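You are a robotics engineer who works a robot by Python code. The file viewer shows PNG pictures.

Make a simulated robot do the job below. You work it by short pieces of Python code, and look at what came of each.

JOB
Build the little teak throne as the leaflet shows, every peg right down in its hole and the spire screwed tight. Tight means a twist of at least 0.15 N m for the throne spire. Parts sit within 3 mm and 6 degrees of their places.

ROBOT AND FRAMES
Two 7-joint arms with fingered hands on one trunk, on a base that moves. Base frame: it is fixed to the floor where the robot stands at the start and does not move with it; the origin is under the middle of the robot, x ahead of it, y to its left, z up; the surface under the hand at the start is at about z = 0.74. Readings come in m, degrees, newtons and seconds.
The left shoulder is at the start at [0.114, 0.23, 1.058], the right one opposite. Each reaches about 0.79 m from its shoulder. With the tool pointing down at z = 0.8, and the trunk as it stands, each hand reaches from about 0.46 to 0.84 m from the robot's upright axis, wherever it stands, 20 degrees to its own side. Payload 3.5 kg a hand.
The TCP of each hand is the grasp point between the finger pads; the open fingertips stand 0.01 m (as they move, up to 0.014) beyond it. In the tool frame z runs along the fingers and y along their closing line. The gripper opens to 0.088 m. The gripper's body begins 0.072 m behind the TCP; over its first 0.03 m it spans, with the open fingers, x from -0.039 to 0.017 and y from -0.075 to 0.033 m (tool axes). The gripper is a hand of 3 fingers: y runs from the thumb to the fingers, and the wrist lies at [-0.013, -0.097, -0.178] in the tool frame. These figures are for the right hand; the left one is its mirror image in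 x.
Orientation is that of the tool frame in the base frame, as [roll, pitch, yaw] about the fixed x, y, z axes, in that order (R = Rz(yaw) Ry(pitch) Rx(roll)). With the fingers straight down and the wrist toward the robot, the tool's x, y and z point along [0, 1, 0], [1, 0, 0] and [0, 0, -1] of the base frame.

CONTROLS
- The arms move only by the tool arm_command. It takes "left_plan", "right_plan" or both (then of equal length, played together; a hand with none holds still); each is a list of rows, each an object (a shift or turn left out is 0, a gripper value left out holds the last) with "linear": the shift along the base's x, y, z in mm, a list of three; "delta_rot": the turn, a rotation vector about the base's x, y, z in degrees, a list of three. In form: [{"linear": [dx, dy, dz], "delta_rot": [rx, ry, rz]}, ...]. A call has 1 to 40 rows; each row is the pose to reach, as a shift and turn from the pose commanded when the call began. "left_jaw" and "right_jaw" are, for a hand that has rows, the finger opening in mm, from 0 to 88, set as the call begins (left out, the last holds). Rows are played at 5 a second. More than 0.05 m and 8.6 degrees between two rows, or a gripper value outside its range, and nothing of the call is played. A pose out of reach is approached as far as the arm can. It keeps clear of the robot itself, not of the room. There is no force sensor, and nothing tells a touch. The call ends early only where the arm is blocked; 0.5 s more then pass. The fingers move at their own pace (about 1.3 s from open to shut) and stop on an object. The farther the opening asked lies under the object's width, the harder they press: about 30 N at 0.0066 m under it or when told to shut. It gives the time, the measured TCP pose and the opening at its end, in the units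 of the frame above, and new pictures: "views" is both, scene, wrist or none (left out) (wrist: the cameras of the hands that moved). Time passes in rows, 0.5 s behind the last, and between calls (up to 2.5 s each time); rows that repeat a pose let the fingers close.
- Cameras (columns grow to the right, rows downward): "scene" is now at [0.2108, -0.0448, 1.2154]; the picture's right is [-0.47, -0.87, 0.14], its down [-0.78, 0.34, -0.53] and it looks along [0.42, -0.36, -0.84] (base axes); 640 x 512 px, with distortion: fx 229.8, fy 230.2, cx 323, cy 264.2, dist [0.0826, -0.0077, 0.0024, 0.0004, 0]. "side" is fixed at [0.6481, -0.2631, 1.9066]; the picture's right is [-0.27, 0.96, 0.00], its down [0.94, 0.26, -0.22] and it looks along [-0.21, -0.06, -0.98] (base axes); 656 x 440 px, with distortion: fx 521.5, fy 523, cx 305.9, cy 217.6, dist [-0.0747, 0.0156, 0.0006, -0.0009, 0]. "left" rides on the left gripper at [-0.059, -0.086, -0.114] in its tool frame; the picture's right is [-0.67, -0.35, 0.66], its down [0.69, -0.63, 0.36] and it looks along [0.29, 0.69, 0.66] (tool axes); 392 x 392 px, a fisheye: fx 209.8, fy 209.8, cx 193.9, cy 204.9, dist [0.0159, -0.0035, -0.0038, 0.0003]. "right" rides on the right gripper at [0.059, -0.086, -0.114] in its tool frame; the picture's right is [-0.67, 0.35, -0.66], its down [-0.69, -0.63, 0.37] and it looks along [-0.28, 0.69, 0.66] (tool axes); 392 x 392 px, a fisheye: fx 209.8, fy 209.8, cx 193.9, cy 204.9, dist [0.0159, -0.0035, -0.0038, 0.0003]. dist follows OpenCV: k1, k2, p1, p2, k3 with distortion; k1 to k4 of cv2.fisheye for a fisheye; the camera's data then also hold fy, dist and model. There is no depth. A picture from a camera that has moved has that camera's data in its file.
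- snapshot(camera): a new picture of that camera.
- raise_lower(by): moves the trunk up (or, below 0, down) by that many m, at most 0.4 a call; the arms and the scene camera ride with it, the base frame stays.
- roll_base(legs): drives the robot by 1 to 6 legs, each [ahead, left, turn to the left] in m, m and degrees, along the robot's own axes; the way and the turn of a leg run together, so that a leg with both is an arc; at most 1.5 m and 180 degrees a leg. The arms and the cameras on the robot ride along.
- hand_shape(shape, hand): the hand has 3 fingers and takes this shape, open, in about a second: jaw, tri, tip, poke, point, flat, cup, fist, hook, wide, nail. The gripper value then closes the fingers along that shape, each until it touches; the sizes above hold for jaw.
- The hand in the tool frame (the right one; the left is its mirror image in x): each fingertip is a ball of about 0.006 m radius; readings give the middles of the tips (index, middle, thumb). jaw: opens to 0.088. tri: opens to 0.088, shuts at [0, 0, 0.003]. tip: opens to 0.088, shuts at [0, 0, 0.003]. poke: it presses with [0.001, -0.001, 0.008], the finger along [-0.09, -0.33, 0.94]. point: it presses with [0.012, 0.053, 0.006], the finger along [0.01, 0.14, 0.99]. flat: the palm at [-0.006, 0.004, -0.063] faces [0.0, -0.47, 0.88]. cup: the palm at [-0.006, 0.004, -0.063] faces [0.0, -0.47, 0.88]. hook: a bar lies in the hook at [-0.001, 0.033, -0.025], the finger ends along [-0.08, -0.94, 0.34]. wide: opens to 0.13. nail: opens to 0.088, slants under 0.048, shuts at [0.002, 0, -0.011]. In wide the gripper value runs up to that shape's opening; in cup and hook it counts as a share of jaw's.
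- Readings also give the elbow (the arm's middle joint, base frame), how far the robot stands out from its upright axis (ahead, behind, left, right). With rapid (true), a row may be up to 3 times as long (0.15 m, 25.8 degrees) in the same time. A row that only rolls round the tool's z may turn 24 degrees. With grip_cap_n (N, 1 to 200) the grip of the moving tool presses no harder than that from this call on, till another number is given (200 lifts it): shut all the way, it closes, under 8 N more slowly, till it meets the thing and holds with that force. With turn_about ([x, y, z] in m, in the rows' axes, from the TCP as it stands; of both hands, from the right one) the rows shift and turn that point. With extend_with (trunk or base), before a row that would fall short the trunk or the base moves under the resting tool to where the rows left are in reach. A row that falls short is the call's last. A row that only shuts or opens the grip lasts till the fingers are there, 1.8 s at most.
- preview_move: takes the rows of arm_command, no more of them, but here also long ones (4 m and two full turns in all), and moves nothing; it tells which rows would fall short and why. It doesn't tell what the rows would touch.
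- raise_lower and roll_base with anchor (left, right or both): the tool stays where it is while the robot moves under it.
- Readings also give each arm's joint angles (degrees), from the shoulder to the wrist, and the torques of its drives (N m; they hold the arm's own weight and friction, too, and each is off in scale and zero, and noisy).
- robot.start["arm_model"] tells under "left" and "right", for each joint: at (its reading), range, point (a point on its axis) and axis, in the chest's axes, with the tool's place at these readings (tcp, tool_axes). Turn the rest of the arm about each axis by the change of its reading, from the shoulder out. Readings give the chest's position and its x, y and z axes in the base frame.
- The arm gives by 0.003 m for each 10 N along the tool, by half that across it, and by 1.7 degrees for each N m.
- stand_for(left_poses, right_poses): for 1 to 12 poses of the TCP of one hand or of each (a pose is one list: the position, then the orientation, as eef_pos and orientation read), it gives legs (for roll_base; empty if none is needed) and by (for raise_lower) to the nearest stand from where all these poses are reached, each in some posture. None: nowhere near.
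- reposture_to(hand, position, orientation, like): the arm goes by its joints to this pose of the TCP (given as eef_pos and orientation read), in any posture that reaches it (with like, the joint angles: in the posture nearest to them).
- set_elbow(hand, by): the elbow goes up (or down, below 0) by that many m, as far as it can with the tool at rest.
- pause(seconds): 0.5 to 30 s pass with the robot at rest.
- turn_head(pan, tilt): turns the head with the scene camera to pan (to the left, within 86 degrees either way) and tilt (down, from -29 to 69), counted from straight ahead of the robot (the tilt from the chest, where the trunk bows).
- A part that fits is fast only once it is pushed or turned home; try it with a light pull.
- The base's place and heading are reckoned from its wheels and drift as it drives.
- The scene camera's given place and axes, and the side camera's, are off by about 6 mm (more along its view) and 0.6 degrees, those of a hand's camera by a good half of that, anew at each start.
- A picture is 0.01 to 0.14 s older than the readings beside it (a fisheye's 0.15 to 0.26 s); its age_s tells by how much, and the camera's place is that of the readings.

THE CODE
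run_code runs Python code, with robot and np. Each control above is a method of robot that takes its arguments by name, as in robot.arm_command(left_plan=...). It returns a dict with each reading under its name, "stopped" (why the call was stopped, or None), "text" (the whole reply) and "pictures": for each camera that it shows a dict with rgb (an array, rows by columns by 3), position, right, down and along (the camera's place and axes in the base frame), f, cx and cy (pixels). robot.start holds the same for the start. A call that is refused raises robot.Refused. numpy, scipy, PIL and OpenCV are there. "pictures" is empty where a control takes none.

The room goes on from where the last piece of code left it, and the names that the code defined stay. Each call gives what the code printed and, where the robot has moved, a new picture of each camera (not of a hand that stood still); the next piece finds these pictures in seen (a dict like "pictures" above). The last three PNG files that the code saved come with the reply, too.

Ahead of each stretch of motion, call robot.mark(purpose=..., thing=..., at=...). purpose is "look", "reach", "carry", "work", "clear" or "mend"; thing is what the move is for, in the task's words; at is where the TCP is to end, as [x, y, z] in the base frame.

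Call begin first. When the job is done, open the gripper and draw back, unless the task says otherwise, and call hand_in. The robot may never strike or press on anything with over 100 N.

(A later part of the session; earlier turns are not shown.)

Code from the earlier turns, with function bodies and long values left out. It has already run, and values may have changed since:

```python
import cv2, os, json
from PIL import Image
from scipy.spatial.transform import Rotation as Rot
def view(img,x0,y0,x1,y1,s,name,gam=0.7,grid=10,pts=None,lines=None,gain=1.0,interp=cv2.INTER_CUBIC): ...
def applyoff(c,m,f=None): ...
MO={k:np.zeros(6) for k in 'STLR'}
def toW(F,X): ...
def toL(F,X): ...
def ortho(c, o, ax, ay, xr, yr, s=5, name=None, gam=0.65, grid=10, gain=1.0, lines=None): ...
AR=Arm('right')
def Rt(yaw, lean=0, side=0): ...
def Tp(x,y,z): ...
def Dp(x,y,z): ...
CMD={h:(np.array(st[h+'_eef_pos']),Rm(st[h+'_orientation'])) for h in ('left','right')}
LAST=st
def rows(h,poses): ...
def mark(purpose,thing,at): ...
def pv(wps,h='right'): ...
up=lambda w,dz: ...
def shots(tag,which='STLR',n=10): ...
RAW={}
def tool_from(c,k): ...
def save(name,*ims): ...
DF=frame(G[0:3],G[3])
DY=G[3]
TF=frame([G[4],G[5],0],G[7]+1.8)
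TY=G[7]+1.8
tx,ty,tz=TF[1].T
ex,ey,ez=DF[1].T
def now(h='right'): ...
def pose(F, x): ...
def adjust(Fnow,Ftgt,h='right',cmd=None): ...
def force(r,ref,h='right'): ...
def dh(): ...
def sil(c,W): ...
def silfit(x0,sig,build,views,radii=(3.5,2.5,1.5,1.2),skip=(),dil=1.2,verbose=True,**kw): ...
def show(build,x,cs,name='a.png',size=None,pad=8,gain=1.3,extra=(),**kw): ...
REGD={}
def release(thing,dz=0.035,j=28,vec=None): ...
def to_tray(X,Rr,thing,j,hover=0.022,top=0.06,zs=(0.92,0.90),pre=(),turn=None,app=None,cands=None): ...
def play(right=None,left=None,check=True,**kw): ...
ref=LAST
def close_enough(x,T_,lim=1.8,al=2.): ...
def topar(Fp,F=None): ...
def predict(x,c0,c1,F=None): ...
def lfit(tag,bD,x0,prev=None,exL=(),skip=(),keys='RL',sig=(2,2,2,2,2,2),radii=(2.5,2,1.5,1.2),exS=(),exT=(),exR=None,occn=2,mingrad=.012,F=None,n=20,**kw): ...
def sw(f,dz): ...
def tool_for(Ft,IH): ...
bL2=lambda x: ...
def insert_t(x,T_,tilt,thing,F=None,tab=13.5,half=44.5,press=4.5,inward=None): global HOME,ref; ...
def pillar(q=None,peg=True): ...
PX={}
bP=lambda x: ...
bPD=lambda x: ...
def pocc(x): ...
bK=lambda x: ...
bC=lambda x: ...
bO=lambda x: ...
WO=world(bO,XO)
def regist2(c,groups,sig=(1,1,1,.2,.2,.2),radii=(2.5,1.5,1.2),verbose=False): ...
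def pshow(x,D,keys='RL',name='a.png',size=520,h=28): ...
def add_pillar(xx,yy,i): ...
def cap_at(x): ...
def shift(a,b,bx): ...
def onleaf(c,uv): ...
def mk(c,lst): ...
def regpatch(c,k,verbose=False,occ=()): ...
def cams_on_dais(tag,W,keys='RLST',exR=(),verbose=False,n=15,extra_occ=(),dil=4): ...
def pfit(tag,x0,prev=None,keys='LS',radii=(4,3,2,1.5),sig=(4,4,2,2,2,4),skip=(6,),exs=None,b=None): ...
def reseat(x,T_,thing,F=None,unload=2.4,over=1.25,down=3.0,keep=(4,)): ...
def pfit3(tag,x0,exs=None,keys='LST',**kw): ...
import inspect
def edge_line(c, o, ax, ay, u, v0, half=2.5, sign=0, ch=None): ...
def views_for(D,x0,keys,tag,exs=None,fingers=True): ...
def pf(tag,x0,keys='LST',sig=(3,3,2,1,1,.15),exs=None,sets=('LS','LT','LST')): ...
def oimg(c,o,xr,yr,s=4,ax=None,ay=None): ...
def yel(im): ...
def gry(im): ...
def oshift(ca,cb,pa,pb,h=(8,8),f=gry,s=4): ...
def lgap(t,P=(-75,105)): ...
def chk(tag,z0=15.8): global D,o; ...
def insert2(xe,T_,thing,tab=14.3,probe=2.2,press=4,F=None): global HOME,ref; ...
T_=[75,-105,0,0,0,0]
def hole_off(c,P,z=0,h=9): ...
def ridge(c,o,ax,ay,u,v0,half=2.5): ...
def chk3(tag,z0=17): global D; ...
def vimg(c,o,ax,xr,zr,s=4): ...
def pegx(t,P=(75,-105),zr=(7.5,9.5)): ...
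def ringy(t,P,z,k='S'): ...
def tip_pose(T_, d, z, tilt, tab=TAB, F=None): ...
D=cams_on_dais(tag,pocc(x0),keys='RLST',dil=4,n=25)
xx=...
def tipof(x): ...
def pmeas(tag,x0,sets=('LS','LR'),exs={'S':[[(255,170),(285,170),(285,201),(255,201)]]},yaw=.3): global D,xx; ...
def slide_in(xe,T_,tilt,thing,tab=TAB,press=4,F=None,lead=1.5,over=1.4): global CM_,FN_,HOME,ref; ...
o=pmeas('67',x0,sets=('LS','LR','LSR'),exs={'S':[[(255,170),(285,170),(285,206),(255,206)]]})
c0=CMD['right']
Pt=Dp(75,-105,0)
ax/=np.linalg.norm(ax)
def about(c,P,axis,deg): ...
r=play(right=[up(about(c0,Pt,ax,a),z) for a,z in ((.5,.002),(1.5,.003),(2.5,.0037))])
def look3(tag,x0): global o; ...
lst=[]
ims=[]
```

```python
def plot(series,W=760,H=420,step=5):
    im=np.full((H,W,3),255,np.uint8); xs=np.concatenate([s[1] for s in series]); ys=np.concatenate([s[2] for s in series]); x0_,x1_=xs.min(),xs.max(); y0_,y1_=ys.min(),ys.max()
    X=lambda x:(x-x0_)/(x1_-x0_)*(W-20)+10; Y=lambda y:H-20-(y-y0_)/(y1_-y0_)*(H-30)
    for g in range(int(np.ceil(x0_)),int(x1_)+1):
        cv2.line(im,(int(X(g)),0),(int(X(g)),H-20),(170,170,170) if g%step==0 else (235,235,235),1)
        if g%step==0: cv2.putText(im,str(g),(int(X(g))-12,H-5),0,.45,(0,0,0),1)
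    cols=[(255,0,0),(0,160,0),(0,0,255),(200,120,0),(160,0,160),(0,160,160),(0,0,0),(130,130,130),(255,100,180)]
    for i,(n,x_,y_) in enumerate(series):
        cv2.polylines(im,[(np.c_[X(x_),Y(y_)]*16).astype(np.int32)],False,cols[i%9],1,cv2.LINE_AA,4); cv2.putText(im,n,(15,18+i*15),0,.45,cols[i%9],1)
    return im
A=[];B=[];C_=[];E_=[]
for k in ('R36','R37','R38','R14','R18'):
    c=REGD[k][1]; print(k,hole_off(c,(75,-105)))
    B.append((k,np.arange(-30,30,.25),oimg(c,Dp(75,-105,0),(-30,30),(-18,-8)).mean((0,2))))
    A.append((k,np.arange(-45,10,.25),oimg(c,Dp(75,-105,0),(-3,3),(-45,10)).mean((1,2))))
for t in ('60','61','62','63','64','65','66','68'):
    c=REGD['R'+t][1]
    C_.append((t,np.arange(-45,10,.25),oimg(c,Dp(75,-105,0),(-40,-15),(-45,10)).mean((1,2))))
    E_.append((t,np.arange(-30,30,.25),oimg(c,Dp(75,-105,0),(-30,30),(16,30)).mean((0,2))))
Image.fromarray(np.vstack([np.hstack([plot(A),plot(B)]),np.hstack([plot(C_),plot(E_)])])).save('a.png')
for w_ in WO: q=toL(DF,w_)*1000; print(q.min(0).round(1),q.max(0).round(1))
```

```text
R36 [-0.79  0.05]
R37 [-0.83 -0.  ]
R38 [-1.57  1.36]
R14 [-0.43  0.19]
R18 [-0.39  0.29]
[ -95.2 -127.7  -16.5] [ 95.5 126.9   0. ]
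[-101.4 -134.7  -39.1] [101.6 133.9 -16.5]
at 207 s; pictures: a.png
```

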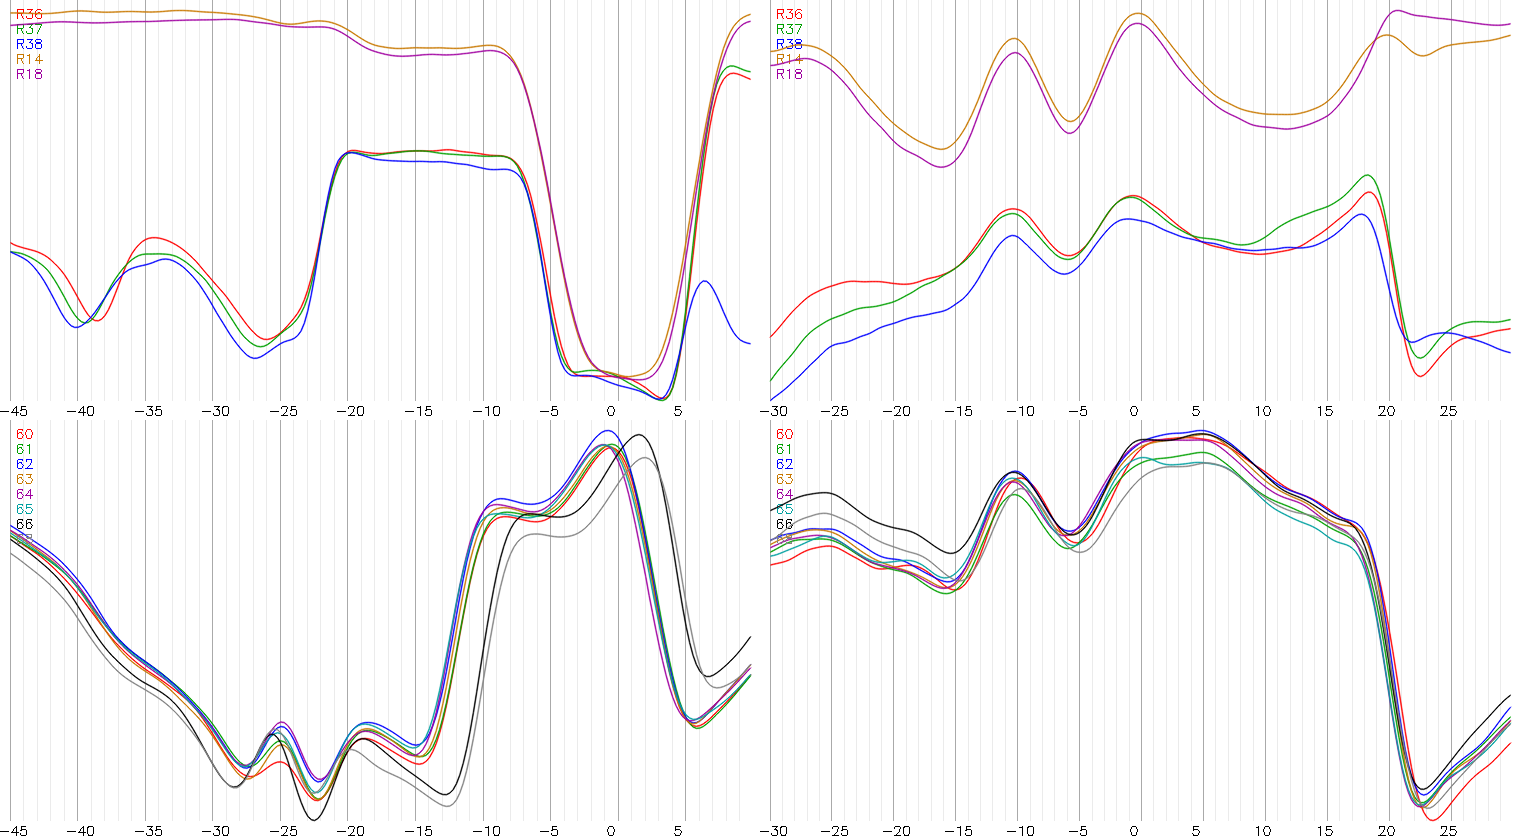

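```python
ims=[]
for t,x_,yl in (('49',[-75.3,105,13,0,0,0],7.8),('50',[-74.9,104.3,18,0,.2,0],8.5),('51',[-74.5,103,15.4,-.7,.2,0],1.1),('53',[-75.8,103.7,16.7,-.4,-.6,0],0),('54',[-75.3,104.6,15.5,.2,.1,0],2.6),('55',[-75,105,0,0,0,0],3)):
    c=REGD['R'+t][1]; P=pose(DF,x_); Pc=toW(P,[0,0,.1483]); Pb=toW(P,[0,0,.023]); Rp=P[1]
    print(t,'L',yl,'hand',round(Rot.from_matrix(tool_from(RAW['R'+t],'R')[1]@Rt(DY).T).as_rotvec(degrees=True)[2],1),'cap',edge_line(c,Pc,Rp[:,0],Rp[:,1],(-7,6),9.5,half=3,sign=1),'ridge',ridge(c,Pb,Rp[:,1],-Rp[:,0],(-6,6),8.5,half=3.5))
    ims.append(ortho(c,Pc,Rp[:,0],Rp[:,1],(-18,16),(-16,18),s=11,grid=4,gain=2,gam=.8))
for t,x_ in (('66',[74.8,-103.8,18.6,3.7,-3.65,0]),('68',[72.5,-103,15.2,4,-2.3,0])):
    c=REGD['R'+t][1]; P=pose(DF,x_); Pc=toW(P,[0,0,.1483]); Rp=P[1]; ims.append(ortho(c,Pc,Rp[:,0],Rp[:,1],(-18,16),(-16,18),s=11,grid=4,gain=2,gam=.8))
Image.fromarray(np.vstack([np.hstack(ims[:4]),np.hstack(ims[4:])])).save('a.png')
```

```text
49 L 7.8 hand 8.1 cap (np.float64(10.25), np.float64(9.7), np.float64(0.38)) ridge (np.float64(10.22), np.float64(6.3), np.float64(0.06))
50 L 8.5 hand 5.6 cap (np.float64(9.14), np.float64(9.2), np.float64(0.43)) ridge (np.float64(7.35), np.float64(4.5), np.float64(0.15))
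51 L 1.1 hand 0.3 cap (np.float64(9.88), np.float64(16.7), np.float64(1.1)) ridge (np.float64(8.62), np.float64(1.2), np.float64(0.13))
53 L 0 hand -0.5 cap (np.float64(10.38), np.float64(5.5), np.float64(1.15)) ridge (np.float64(10.02), np.float64(1.2), np.float64(0.17))
54 L 2.6 hand -0.0 cap (np.float64(9.45), np.float64(15.6), np.float64(1.65)) ridge (np.float64(9.55), np.float64(2.9), np.float64(0.12))
55 L 3 hand -0.0 cap (np.float64(7.62), np.float64(-2.6), np.float64(1.32)) ridge (np.float64(9.35), np.float64(0.4), np.float64(0.08))
at 207 s; pictures: a.png
```

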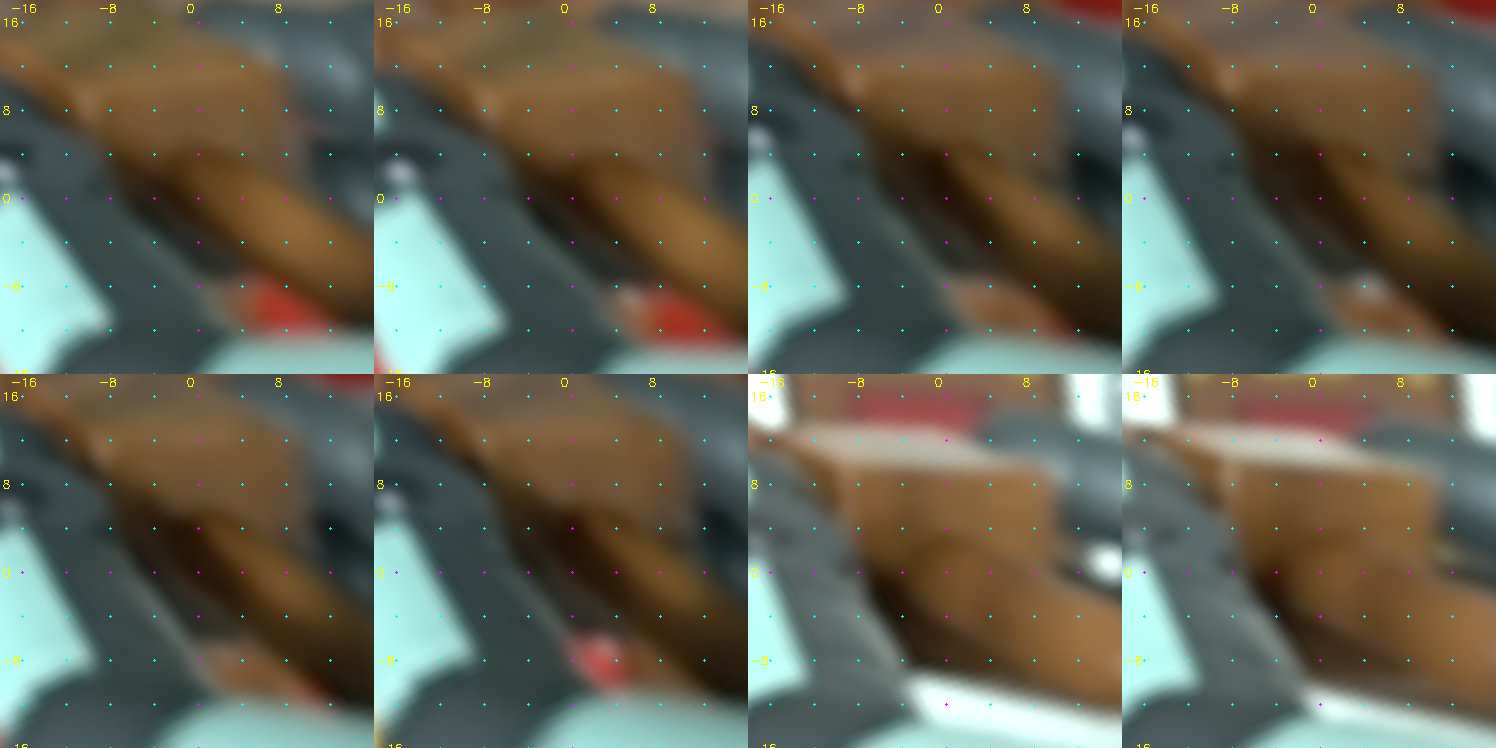

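```python
TILT=np.array([10.,-10,0])
Fn=tip_pose(T_,(-1.6,3.0),0.3,[4.1,-2.3,-2.5]); w=adjust(Fn,tip_pose(T_,(2.5,2.5),3.6,TILT))
mark('mend','pillar',w[0]); c0=CMD['right']
seq=[adjust(Fn,tip_pose(T_,(-1.6+4.1*f,3.0-.5*f),z,np.array([4.1,-2.3,-2.5])*(1-f)+TILT*f)) for f,z in ((0.03,4),(.25,6),(.55,6.5),(.85,6),(1,4.8),(1,3.6))]
r=play(right=seq); print(force(r,ref),r['right_joint angles'])
look3('69',topar(tip_pose(T_,(2.5,2.5),3.6,TILT),DF))
show(bPD,xx,[D[k] for k in 'RLS'],name='b.png',size=520,extra=dh()[:4])
```

```text
t=209.0 right pos [ 0.4973 -0.1475  0.9374] err [0.3 1.8 4. ] rot [ 0.05 -0.08  0.04] w 13.6 tq [8.84, 2.11, 4.77, -1.39, -0.53, -0.12, -0.05] stop None
[-1.21 -1.78 -1.89  0.28 -0.39  0.22] [119.8, 79.7, -93.5, 143.5, 75.3, -89.5, 153.9]
LS fit [  72.19 -108.78   17.34    8.31   -8.7     0.03]
   tip [-0.63 -1.7   3.16]
LR fit [  72.37 -108.74   17.14    7.68   -8.96    0.04]
   tip [-0.38 -1.81  2.94]
cap (np.float64(8.73), np.float64(-1.6), np.float64(0.09)) ridge (np.float64(8.96), np.float64(26.8), np.float64(1.25)) L near edge (np.float64(-1.36), np.float64(-5.2), np.float64(0.05)) (np.float64(-7.69), np.float64(4.35), np.float64(-1.67))
at 209 s; pictures: scene, right, side, a.png, b.png
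```

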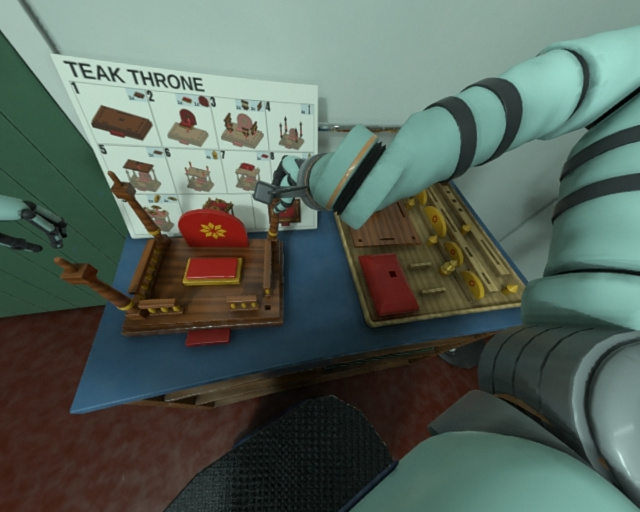

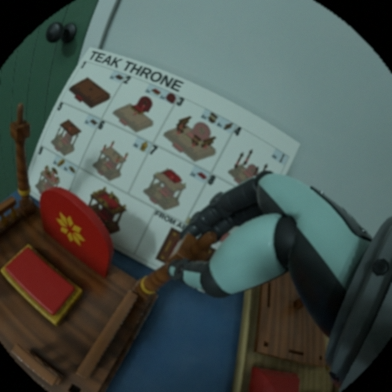

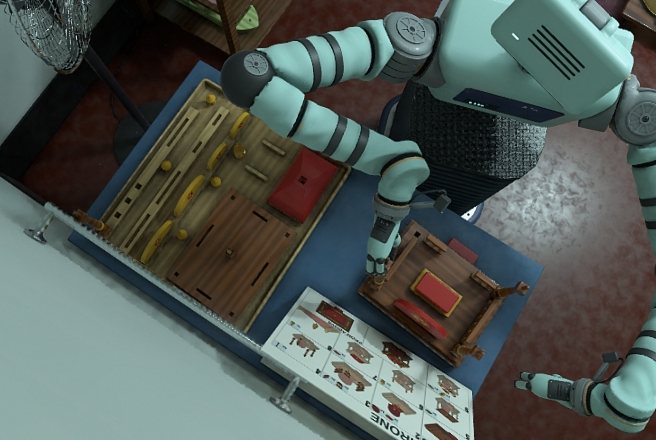

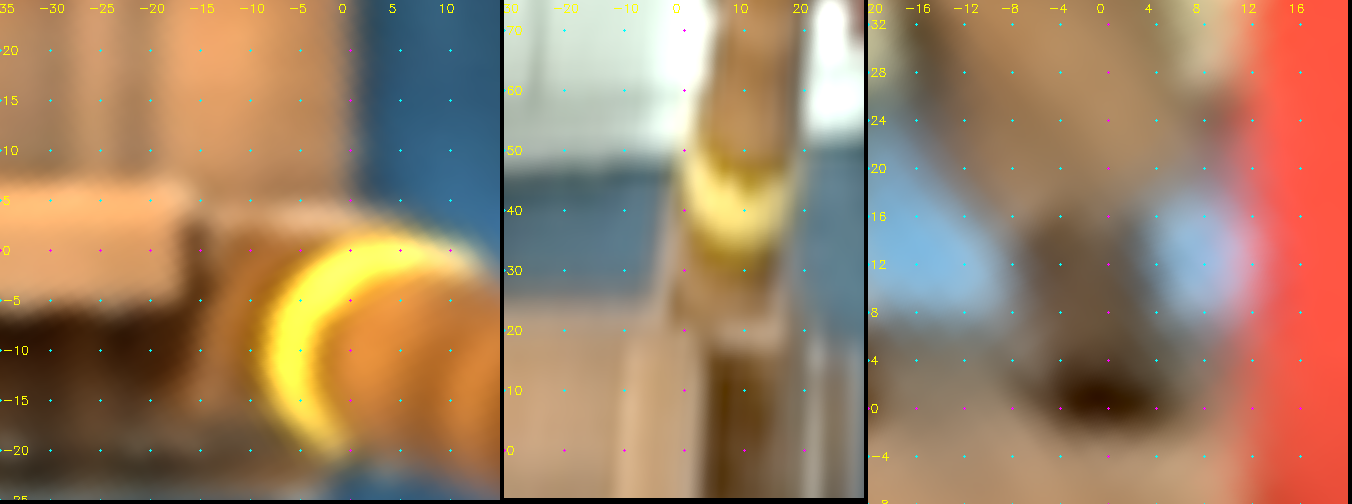

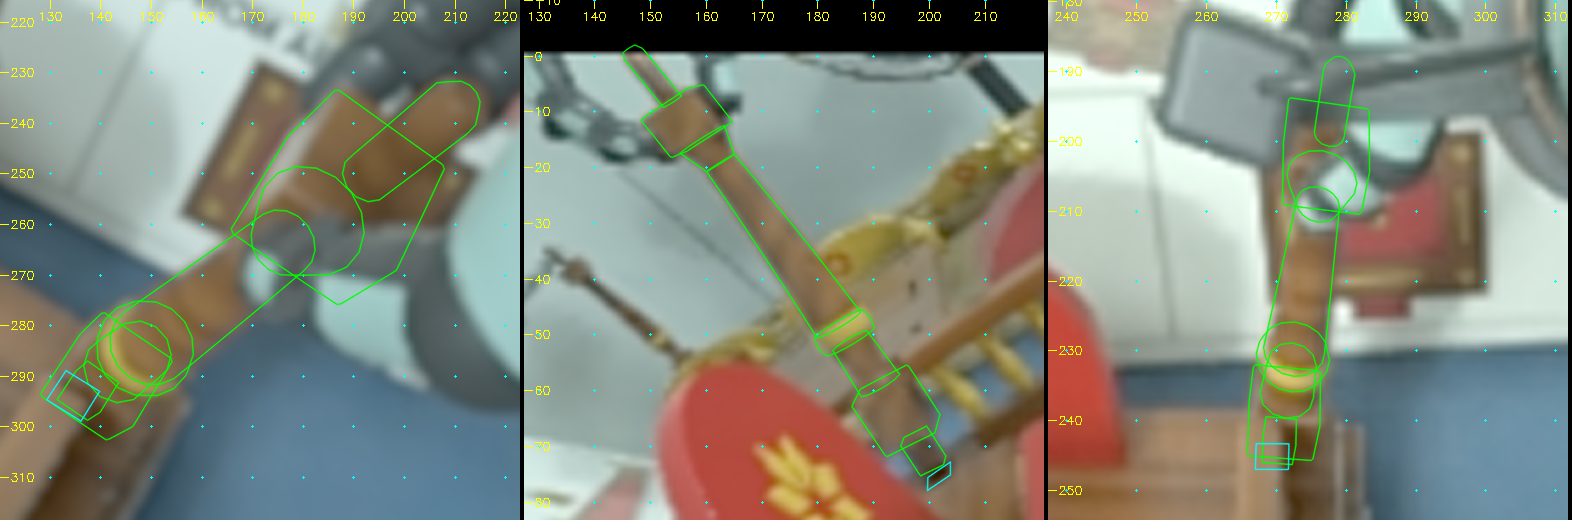

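```python
c=D['R']; Pb=toW(pose(DF,xx),[0,0,.023]); Rp=pose(DF,xx)[1]
print('ridge +y',ridge(c,Pb,Rp[:,0],Rp[:,1],(-7,3),9.5))
xe=np.array([72.3,-108.76,17.24-.3,8.0,-8.8,0.5]); TILT=np.array([9.,-9.,0]); Fn=pose(DF,xe)
seq=[adjust(Fn,tip_pose(T_,d,z,TILT)) for d,z in (((1.0,0.8),3.0),((2.2,2.2),2.4),((2.3,2.3),1.5))]
mark('carry','pillar',seq[-1][0]); r0=LAST; r=play(right=seq); print(force(r,r0))
look3('70',topar(tip_pose(T_,(2.3,2.3),1.8,TILT),DF))
```

```text
ridge +y (np.float64(10.19), np.float64(-2.2), np.float64(0.09))
t=209.8 right pos [ 0.4998 -0.1482  0.9348] err [0.2 0.6 3.1] rot [0.09 0.09 0.04] w 13.6 tq [8.85, 1.36, 4.76, -1.16, -0.61, -0.22, 0.02] stop None
[-0.51  1.84 -1.   -0.2  -0.32 -0.34]
LS fit [  74.89 -106.08   16.88    8.41   -9.16    0.01]
   tip [2.19 1.03 2.72]
LR fit [  74.54 -105.81   16.62    8.53   -9.02    0.02]
   tip [1.81 1.34 2.46]
cap (np.float64(8.82), np.float64(-2.3), np.float64(0.09)) ridge (np.float64(8.01), np.float64(-0.5), np.float64(0.51)) L near edge (np.float64(-2.03), np.float64(-4.3), np.float64(0.02)) (np.float64(-5.64), np.float64(7.71), np.float64(1.03))
at 210 s; pictures: scene, side, a.png
```

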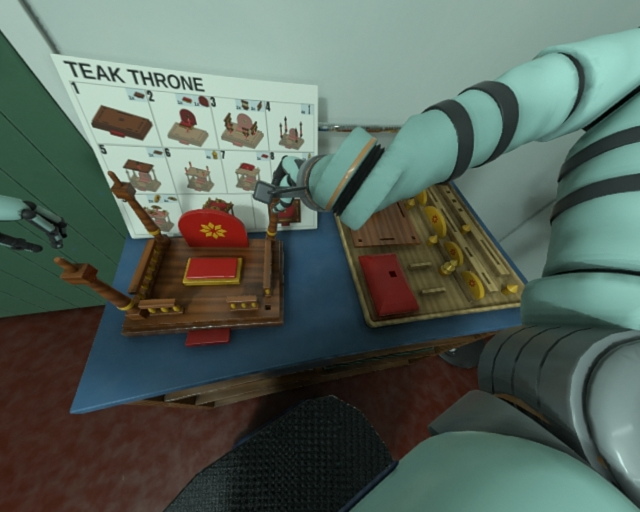

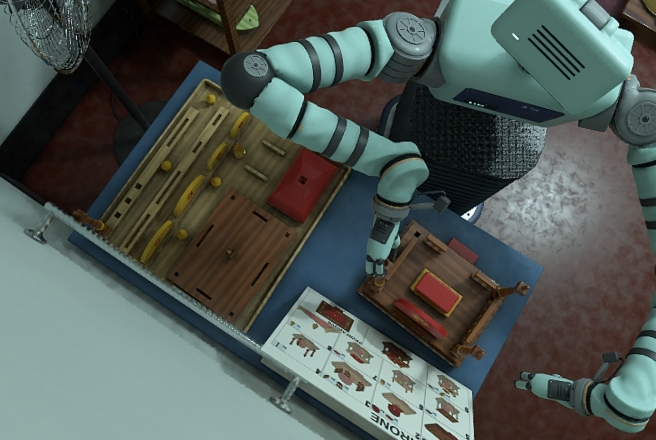

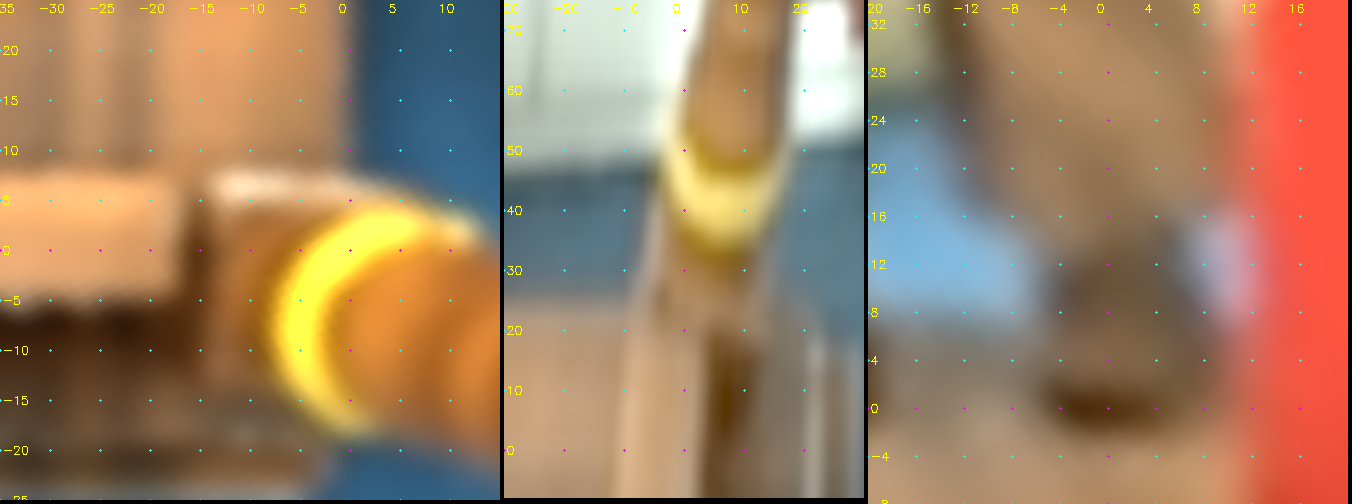

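```python
xe=np.array([74.7,-105.95,16.75-.6,8.45,-9.1,-1.2]); Fn=pose(DF,xe); CM_=CMD['right']; ref=LAST
seq=[((2.0,1.5),1.0,1),((1.2,1.0),.5,1),((0,0),.2,1),((-1,-1),-.1,1),((-1.8,-1.8),-.6,1),((-1.8,-1.8),-1.8,1),((-1.4,-1.4),-3.2,.85)]
mark('carry','pillar',adjust(Fn,pose(DF,T_))[0])
r=play(right=[adjust(Fn,tip_pose(T_,d,z,TILT*f)) for d,z,f in seq]); Fz=force(r,ref); print(Fz)
look3('71',topar(tip_pose(T_,(0,0),-2,TILT*.85),DF))
```

```text
t=211.5 right pos [ 0.4982 -0.1484  0.9302] err [-1.8  1.3  2.9] rot [ 0.06 -0.16 -0.21] w 13.6 tq [9.32, 0.03, 4.65, -1.25, -0.45, -0.23, 0.02] stop None
[ 0.85  3.09 -0.74 -0.46  0.14 -0.44]
LS fit [  73.13 -105.96   12.04    9.1    -8.81   -0.  ]
   tip [ 0.34  1.33 -2.1 ]
LR fit [  73.74 -107.38   12.14    8.19   -9.14    0.  ]
   tip [ 1.03 -0.33 -2.03]
cap (np.float64(8.39), np.float64(-1.0), np.float64(0.07)) ridge (np.float64(10.73), np.float64(13.6), np.float64(0.49)) L near edge (np.float64(-2.07), np.float64(-1.5), np.float64(0.03)) (np.float64(-8.22), np.float64(5.02), np.float64(-1.6))
at 212 s; pictures: scene, right, side, a.png
```

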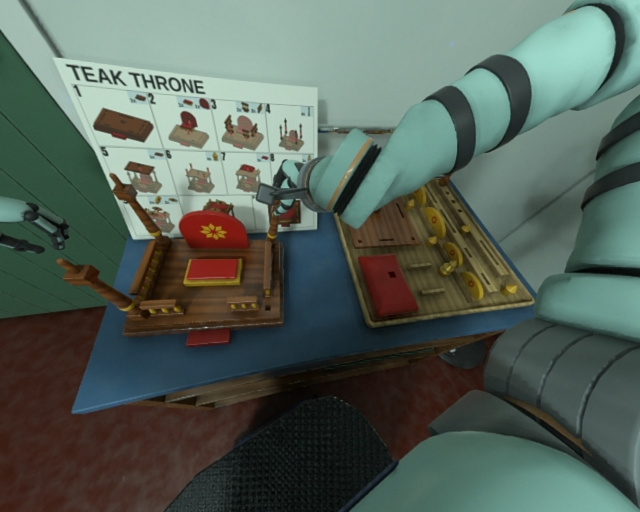

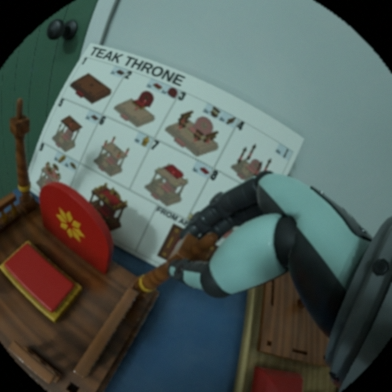

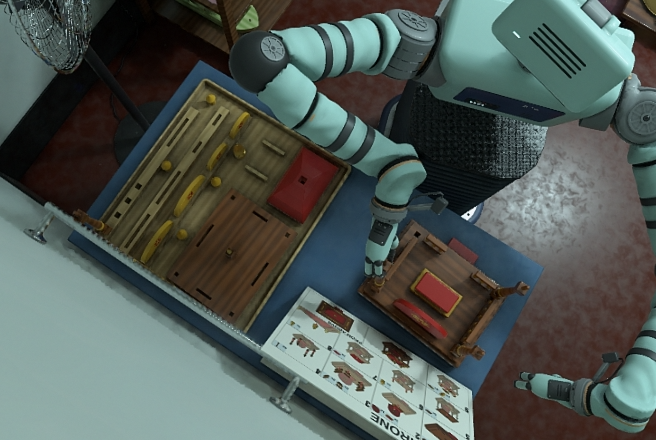

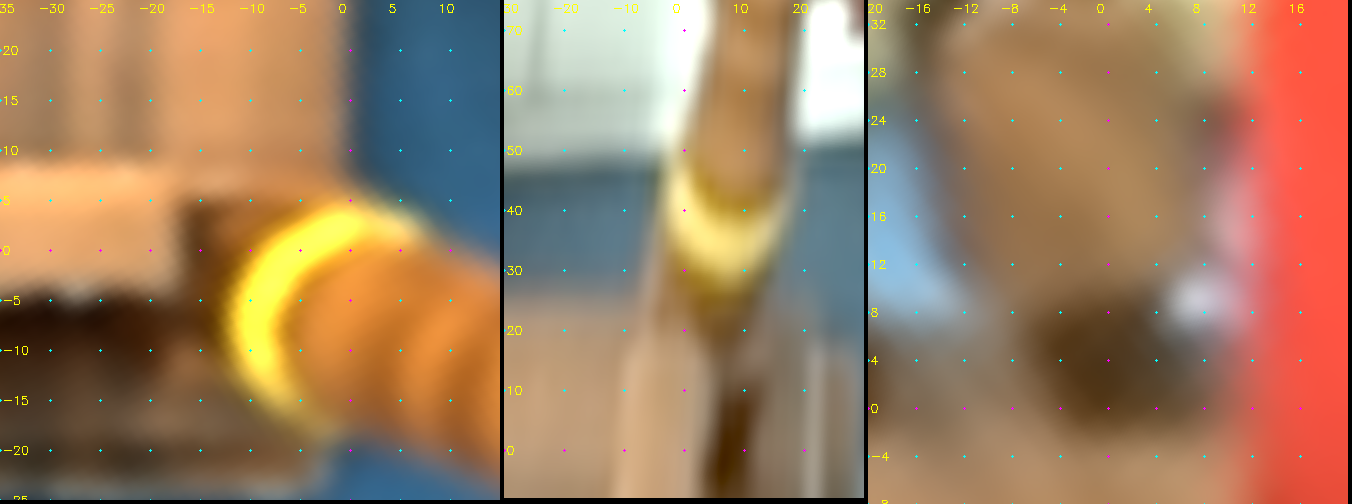

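```python
seq=[(-1.1,-4.6,.62),(-.7,-6.2,.4),(-.4,-8.2,.2),(-.2,-10.5,.05),(0,-13,0),(0,-15.2,0),(0,-17.5,0),(0,-19,0)]
HOME=adjust(Fn,pose(DF,T_),cmd=CM_); mark('work','pillar',HOME[0])
r=play(right=[adjust(Fn,tip_pose(T_,(d,d),z,TILT*f),cmd=CM_) for d,z,f in seq]); print(force(r,ref),now()[0])
look3('72',np.array(T_,float))
```

```text
t=213.4 right pos [ 0.5267 -0.1365  0.9229] err [-1.7  1.7  8.9] rot [ 0.07 -0.38 -0.19] w 14.5 tq [4.77, -1.06, 0.51, 0.56, 1.04, 0.24, -0.27] stop None
[  1.05   0.89 -10.99  -0.28   0.87  -0.06] [ 0.5267 -0.1354  0.9216]
LS fit [  75.13 -103.7     1.41    1.72   -0.12    0.04]
   tip [  0.16   1.74 -13.08]
LR fit [  75.76 -105.6     1.31    0.62   -0.49    0.05]
   tip [  0.88  -0.44 -13.19]
cap (np.float64(8.73), np.float64(0.4), np.float64(0.08)) ridge (np.float64(10.38), np.float64(4.6), np.float64(0.19)) L near edge (np.float64(-3.16), np.float64(7.5), np.float64(0.09)) (np.float64(-9.28), np.float64(3.0), np.float64(-3.14))
at 213 s; pictures: scene, right, side, a.png
```

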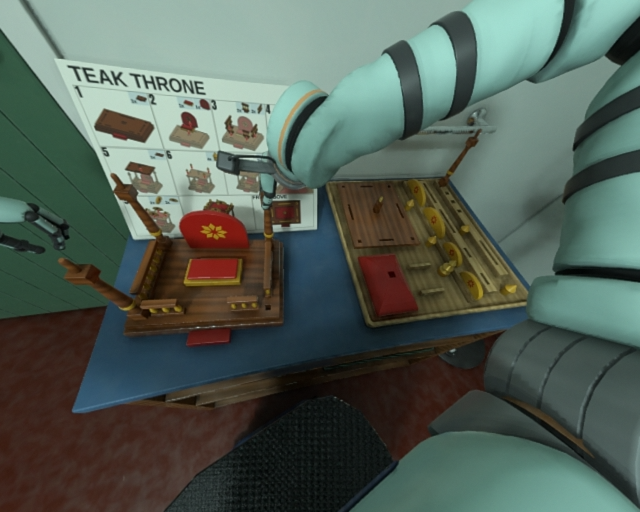

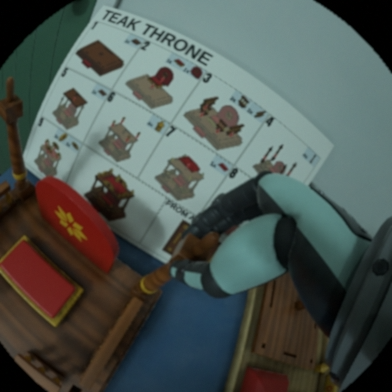

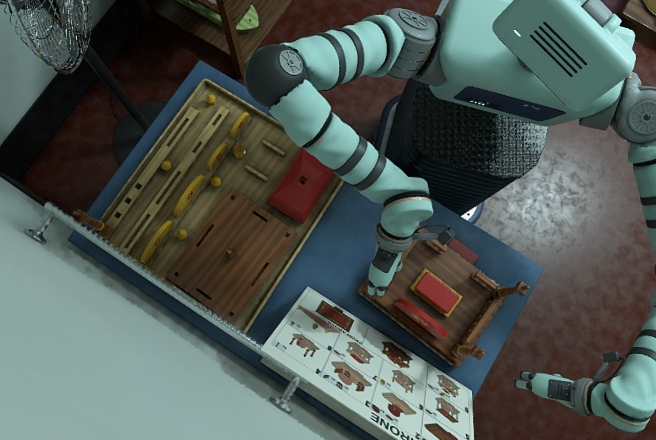

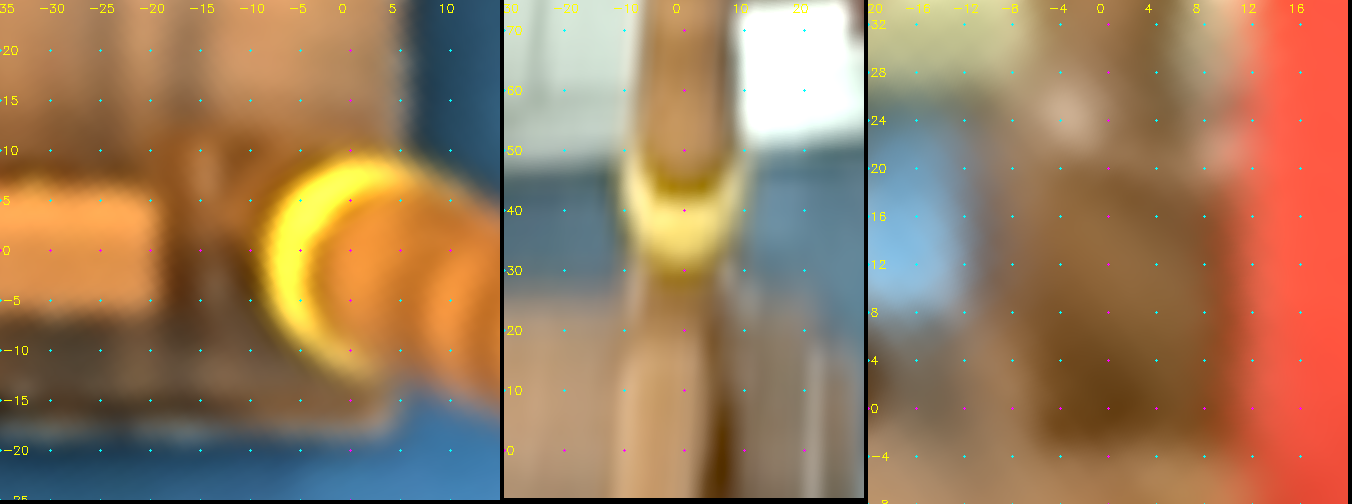

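```python
release('pillar',0.052,j=34); add_pillar(75,-105,2)
ims=[]
for t in ('57','58','59'):
    c=applyoff(RAW['R'+t],MO['R']); print(t,(toL(TF,c.p)*1000).round(1))
    ims.append(ortho(c,Tp(0,0,923.5),tx,ty,(80,150),(-340,-200),s=6,grid=10,gain=2))
save('a.png',*ims)
C=shots('73','STLR',10)
save('b.png',view(C['S'].img,400,90,520,210,7,None,gain=1.5),view(C['T'].img,30,170,150,290,6,None,gain=1.5))
```

```text
t=215.8 right pos [ 0.5289 -0.1376  0.9674] err [0.5 0.6 1.4] rot [ 0.04 -0.17 -0.33] w 33.4 tq [10.07, -0.29, 4.74, -2.7, -0.5, -0.05, 0.05] stop None
57 [ 104.5 -197.1 1072.7]
58 [ 100.  -196.4 1027.3]
59 [ 102.4 -195.7 1027. ]
at 216 s; pictures: scene, right, side, a.png, b.png
```

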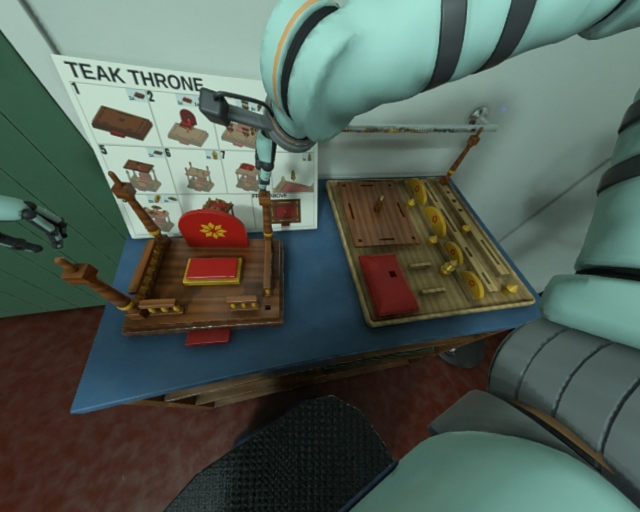

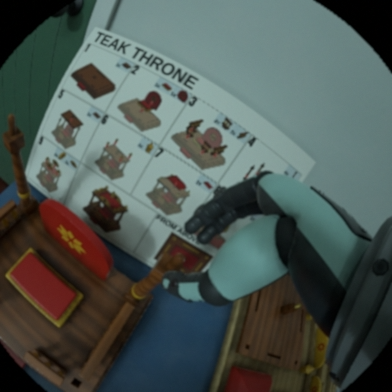

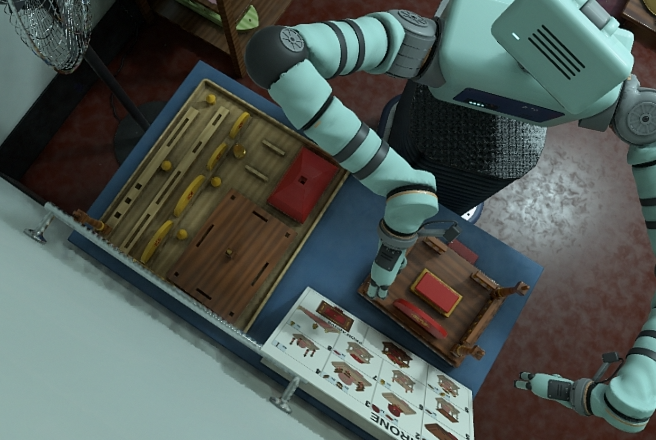

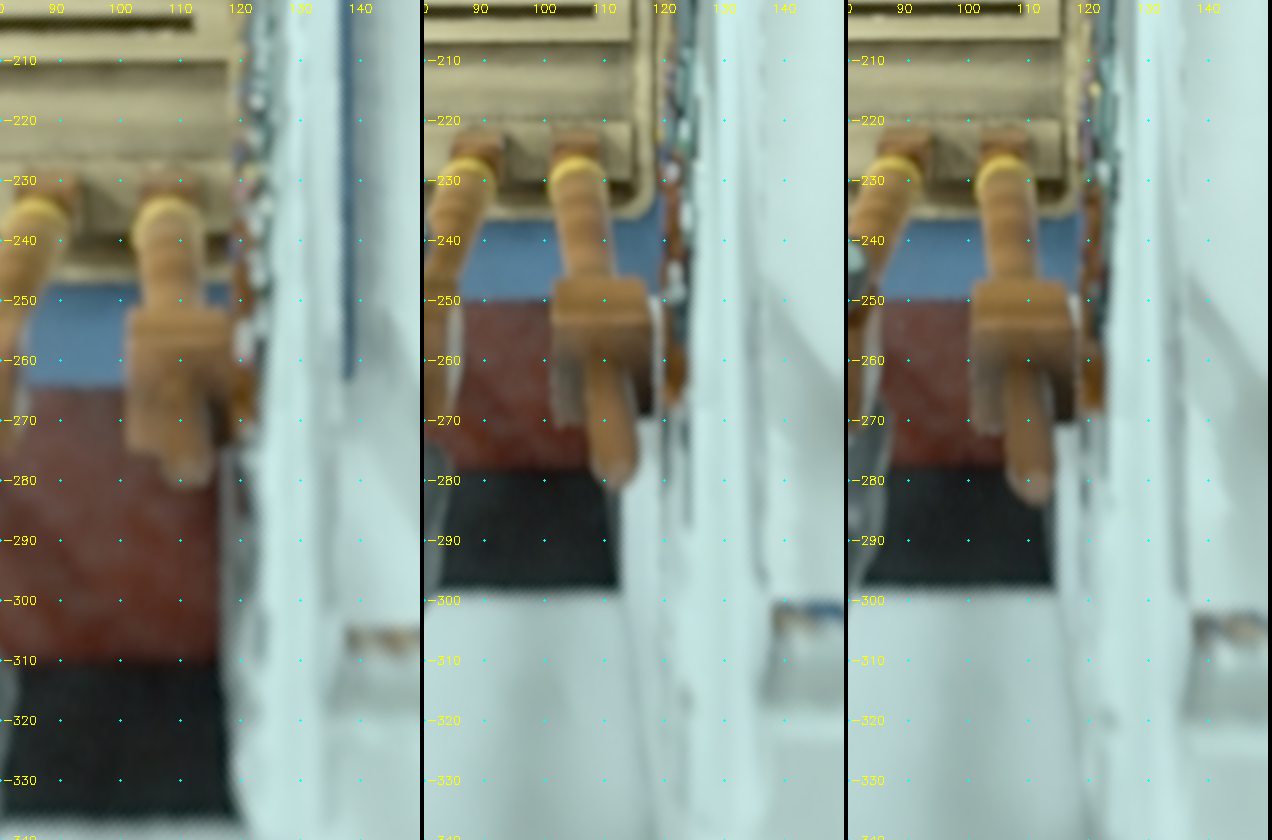

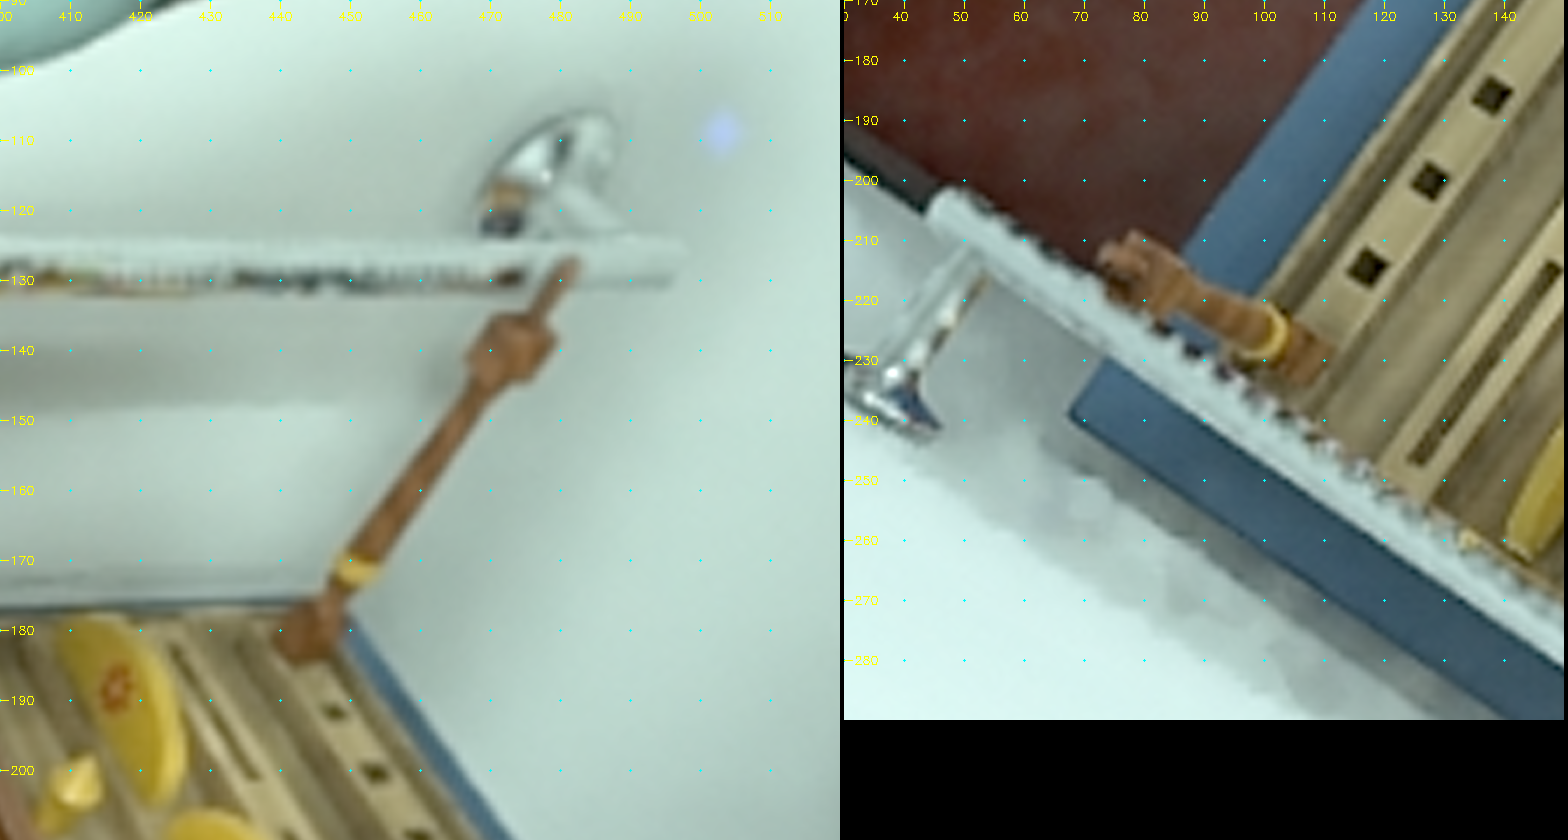

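```python
R4=Rt(TY-90,0,28); X4=Tp(109.8,-271.9-1.5,905.5); app=-R4[:,2]
pv([(X4+app*.05,R4),(X4,R4)])
IH4=(R4.T@(Tp(110.6,-271.5,762.8)-X4),R4.T@TF[1])
T_=[-75,-105,0,0,0,0]
for yw in (90,180):
    ps=[tool_for(tip_pose([-75,-105,0,0,0,yw],(2,2),z,t),IH4) for z,t in ((60,[9,-9,0]),(2,[9,-9,0]),(-18,[0,0,0]))]
    print(yw,ps[1][0]); 
    r=robot.preview_move(right_plan=rows('right',ps)); print(r['text'][:600])
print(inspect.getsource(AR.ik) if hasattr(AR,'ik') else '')
```

```text
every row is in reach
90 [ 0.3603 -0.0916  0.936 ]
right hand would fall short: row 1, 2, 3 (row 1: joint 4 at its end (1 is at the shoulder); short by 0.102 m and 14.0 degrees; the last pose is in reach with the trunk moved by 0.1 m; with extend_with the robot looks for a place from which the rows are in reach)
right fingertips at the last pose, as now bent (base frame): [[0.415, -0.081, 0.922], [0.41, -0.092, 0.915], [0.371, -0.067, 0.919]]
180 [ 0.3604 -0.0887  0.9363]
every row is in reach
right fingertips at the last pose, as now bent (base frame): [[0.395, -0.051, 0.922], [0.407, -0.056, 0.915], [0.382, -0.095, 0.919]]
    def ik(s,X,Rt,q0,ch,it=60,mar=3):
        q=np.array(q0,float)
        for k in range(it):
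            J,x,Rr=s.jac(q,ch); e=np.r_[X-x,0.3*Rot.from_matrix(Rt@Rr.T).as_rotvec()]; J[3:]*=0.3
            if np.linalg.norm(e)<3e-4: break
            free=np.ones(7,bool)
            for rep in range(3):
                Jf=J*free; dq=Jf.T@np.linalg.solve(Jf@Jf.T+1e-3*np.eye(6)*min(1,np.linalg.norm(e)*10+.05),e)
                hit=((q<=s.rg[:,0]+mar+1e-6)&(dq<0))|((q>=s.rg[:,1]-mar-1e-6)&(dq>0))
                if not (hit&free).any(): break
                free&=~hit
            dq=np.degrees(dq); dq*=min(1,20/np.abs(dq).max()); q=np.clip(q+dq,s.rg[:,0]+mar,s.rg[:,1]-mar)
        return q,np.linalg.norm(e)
at 216 s; pictures: scene, side
```

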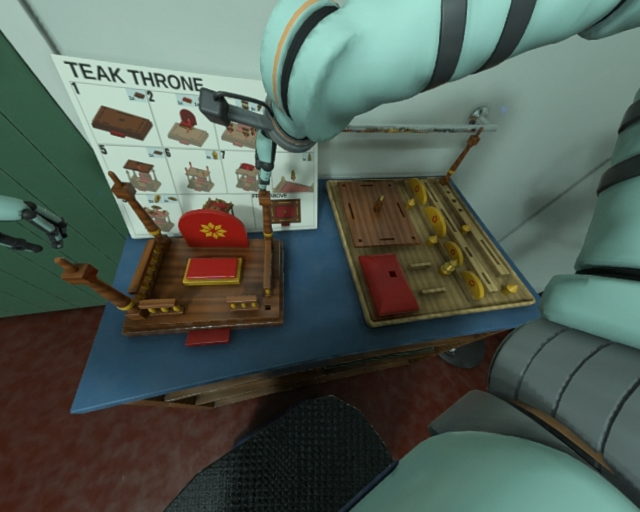

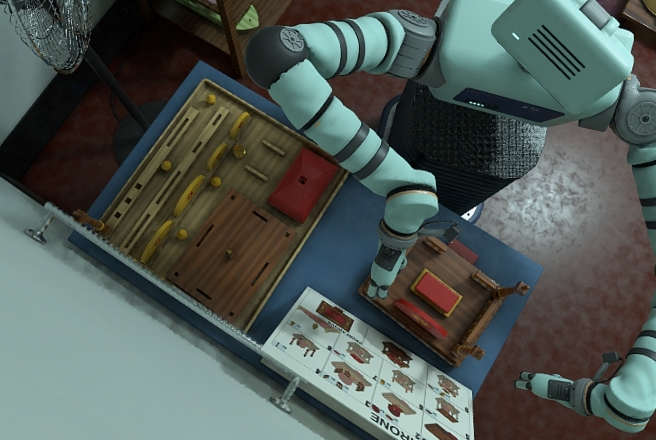

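```python
pre=[(CMD['right'][0]+np.array([-0.015,-0.03,0.025]),CMD['right'][1])]
r=to_tray(X4,R4,'pillar',32,hover=0.04,top=0.085,zs=(1.0,0.99),pre=pre,app=app,cands=[((.49,-.27),(.44,-.50),.2,.65),((.50,-.27),(.45,-.52),.05,.4),((.50,-.25),(.45,-.50),0,.25)])
C=shots('74','RS',15); c=C['R']
x4=silfit(PX[3][:6],[3,3,.3,.5,.5,1],bP,[(c,[[(160,268),(215,268),(215,305),(160,295)]])],radii=(3.5,2.5,1.5,1.2),skip=(6,7),mingrad=.012)
print(cap_at(x4),(toL(TF,now()[0])*1000).round(1))
railW=toW(TF,np.vstack([np.array([[127.3+8.7*np.cos(a),y_,923.5+8.7*np.sin(a)] for a in np.linspace(0,6.28,16)]) for y_ in (-330,-200)])/1000)
show(bP,x4,[c],size=800,pad=30,extra=sil(c,[railW]))
```

```text
t=220.7 right pos [ 0.5405 -0.7462  0.9424] err [-1.1  2.4  3.9] rot [ 0.08 -0.03  0.21] w 31.5 tq [8.28, -0.12, 4.85, -2.67, -0.37, 0.07, -0.05] stop None
19 [117.4, 98.3, -119.3, 62.1, 92.3, -69.7, 132.6]
fit [ 110.9  -271.77  763.16    0.3    -0.19    0.88]
[ 110.4381 -272.5167  902.8587] [  91.4 -272.8  943. ]
at 221 s; pictures: scene, right, side, a.png
```

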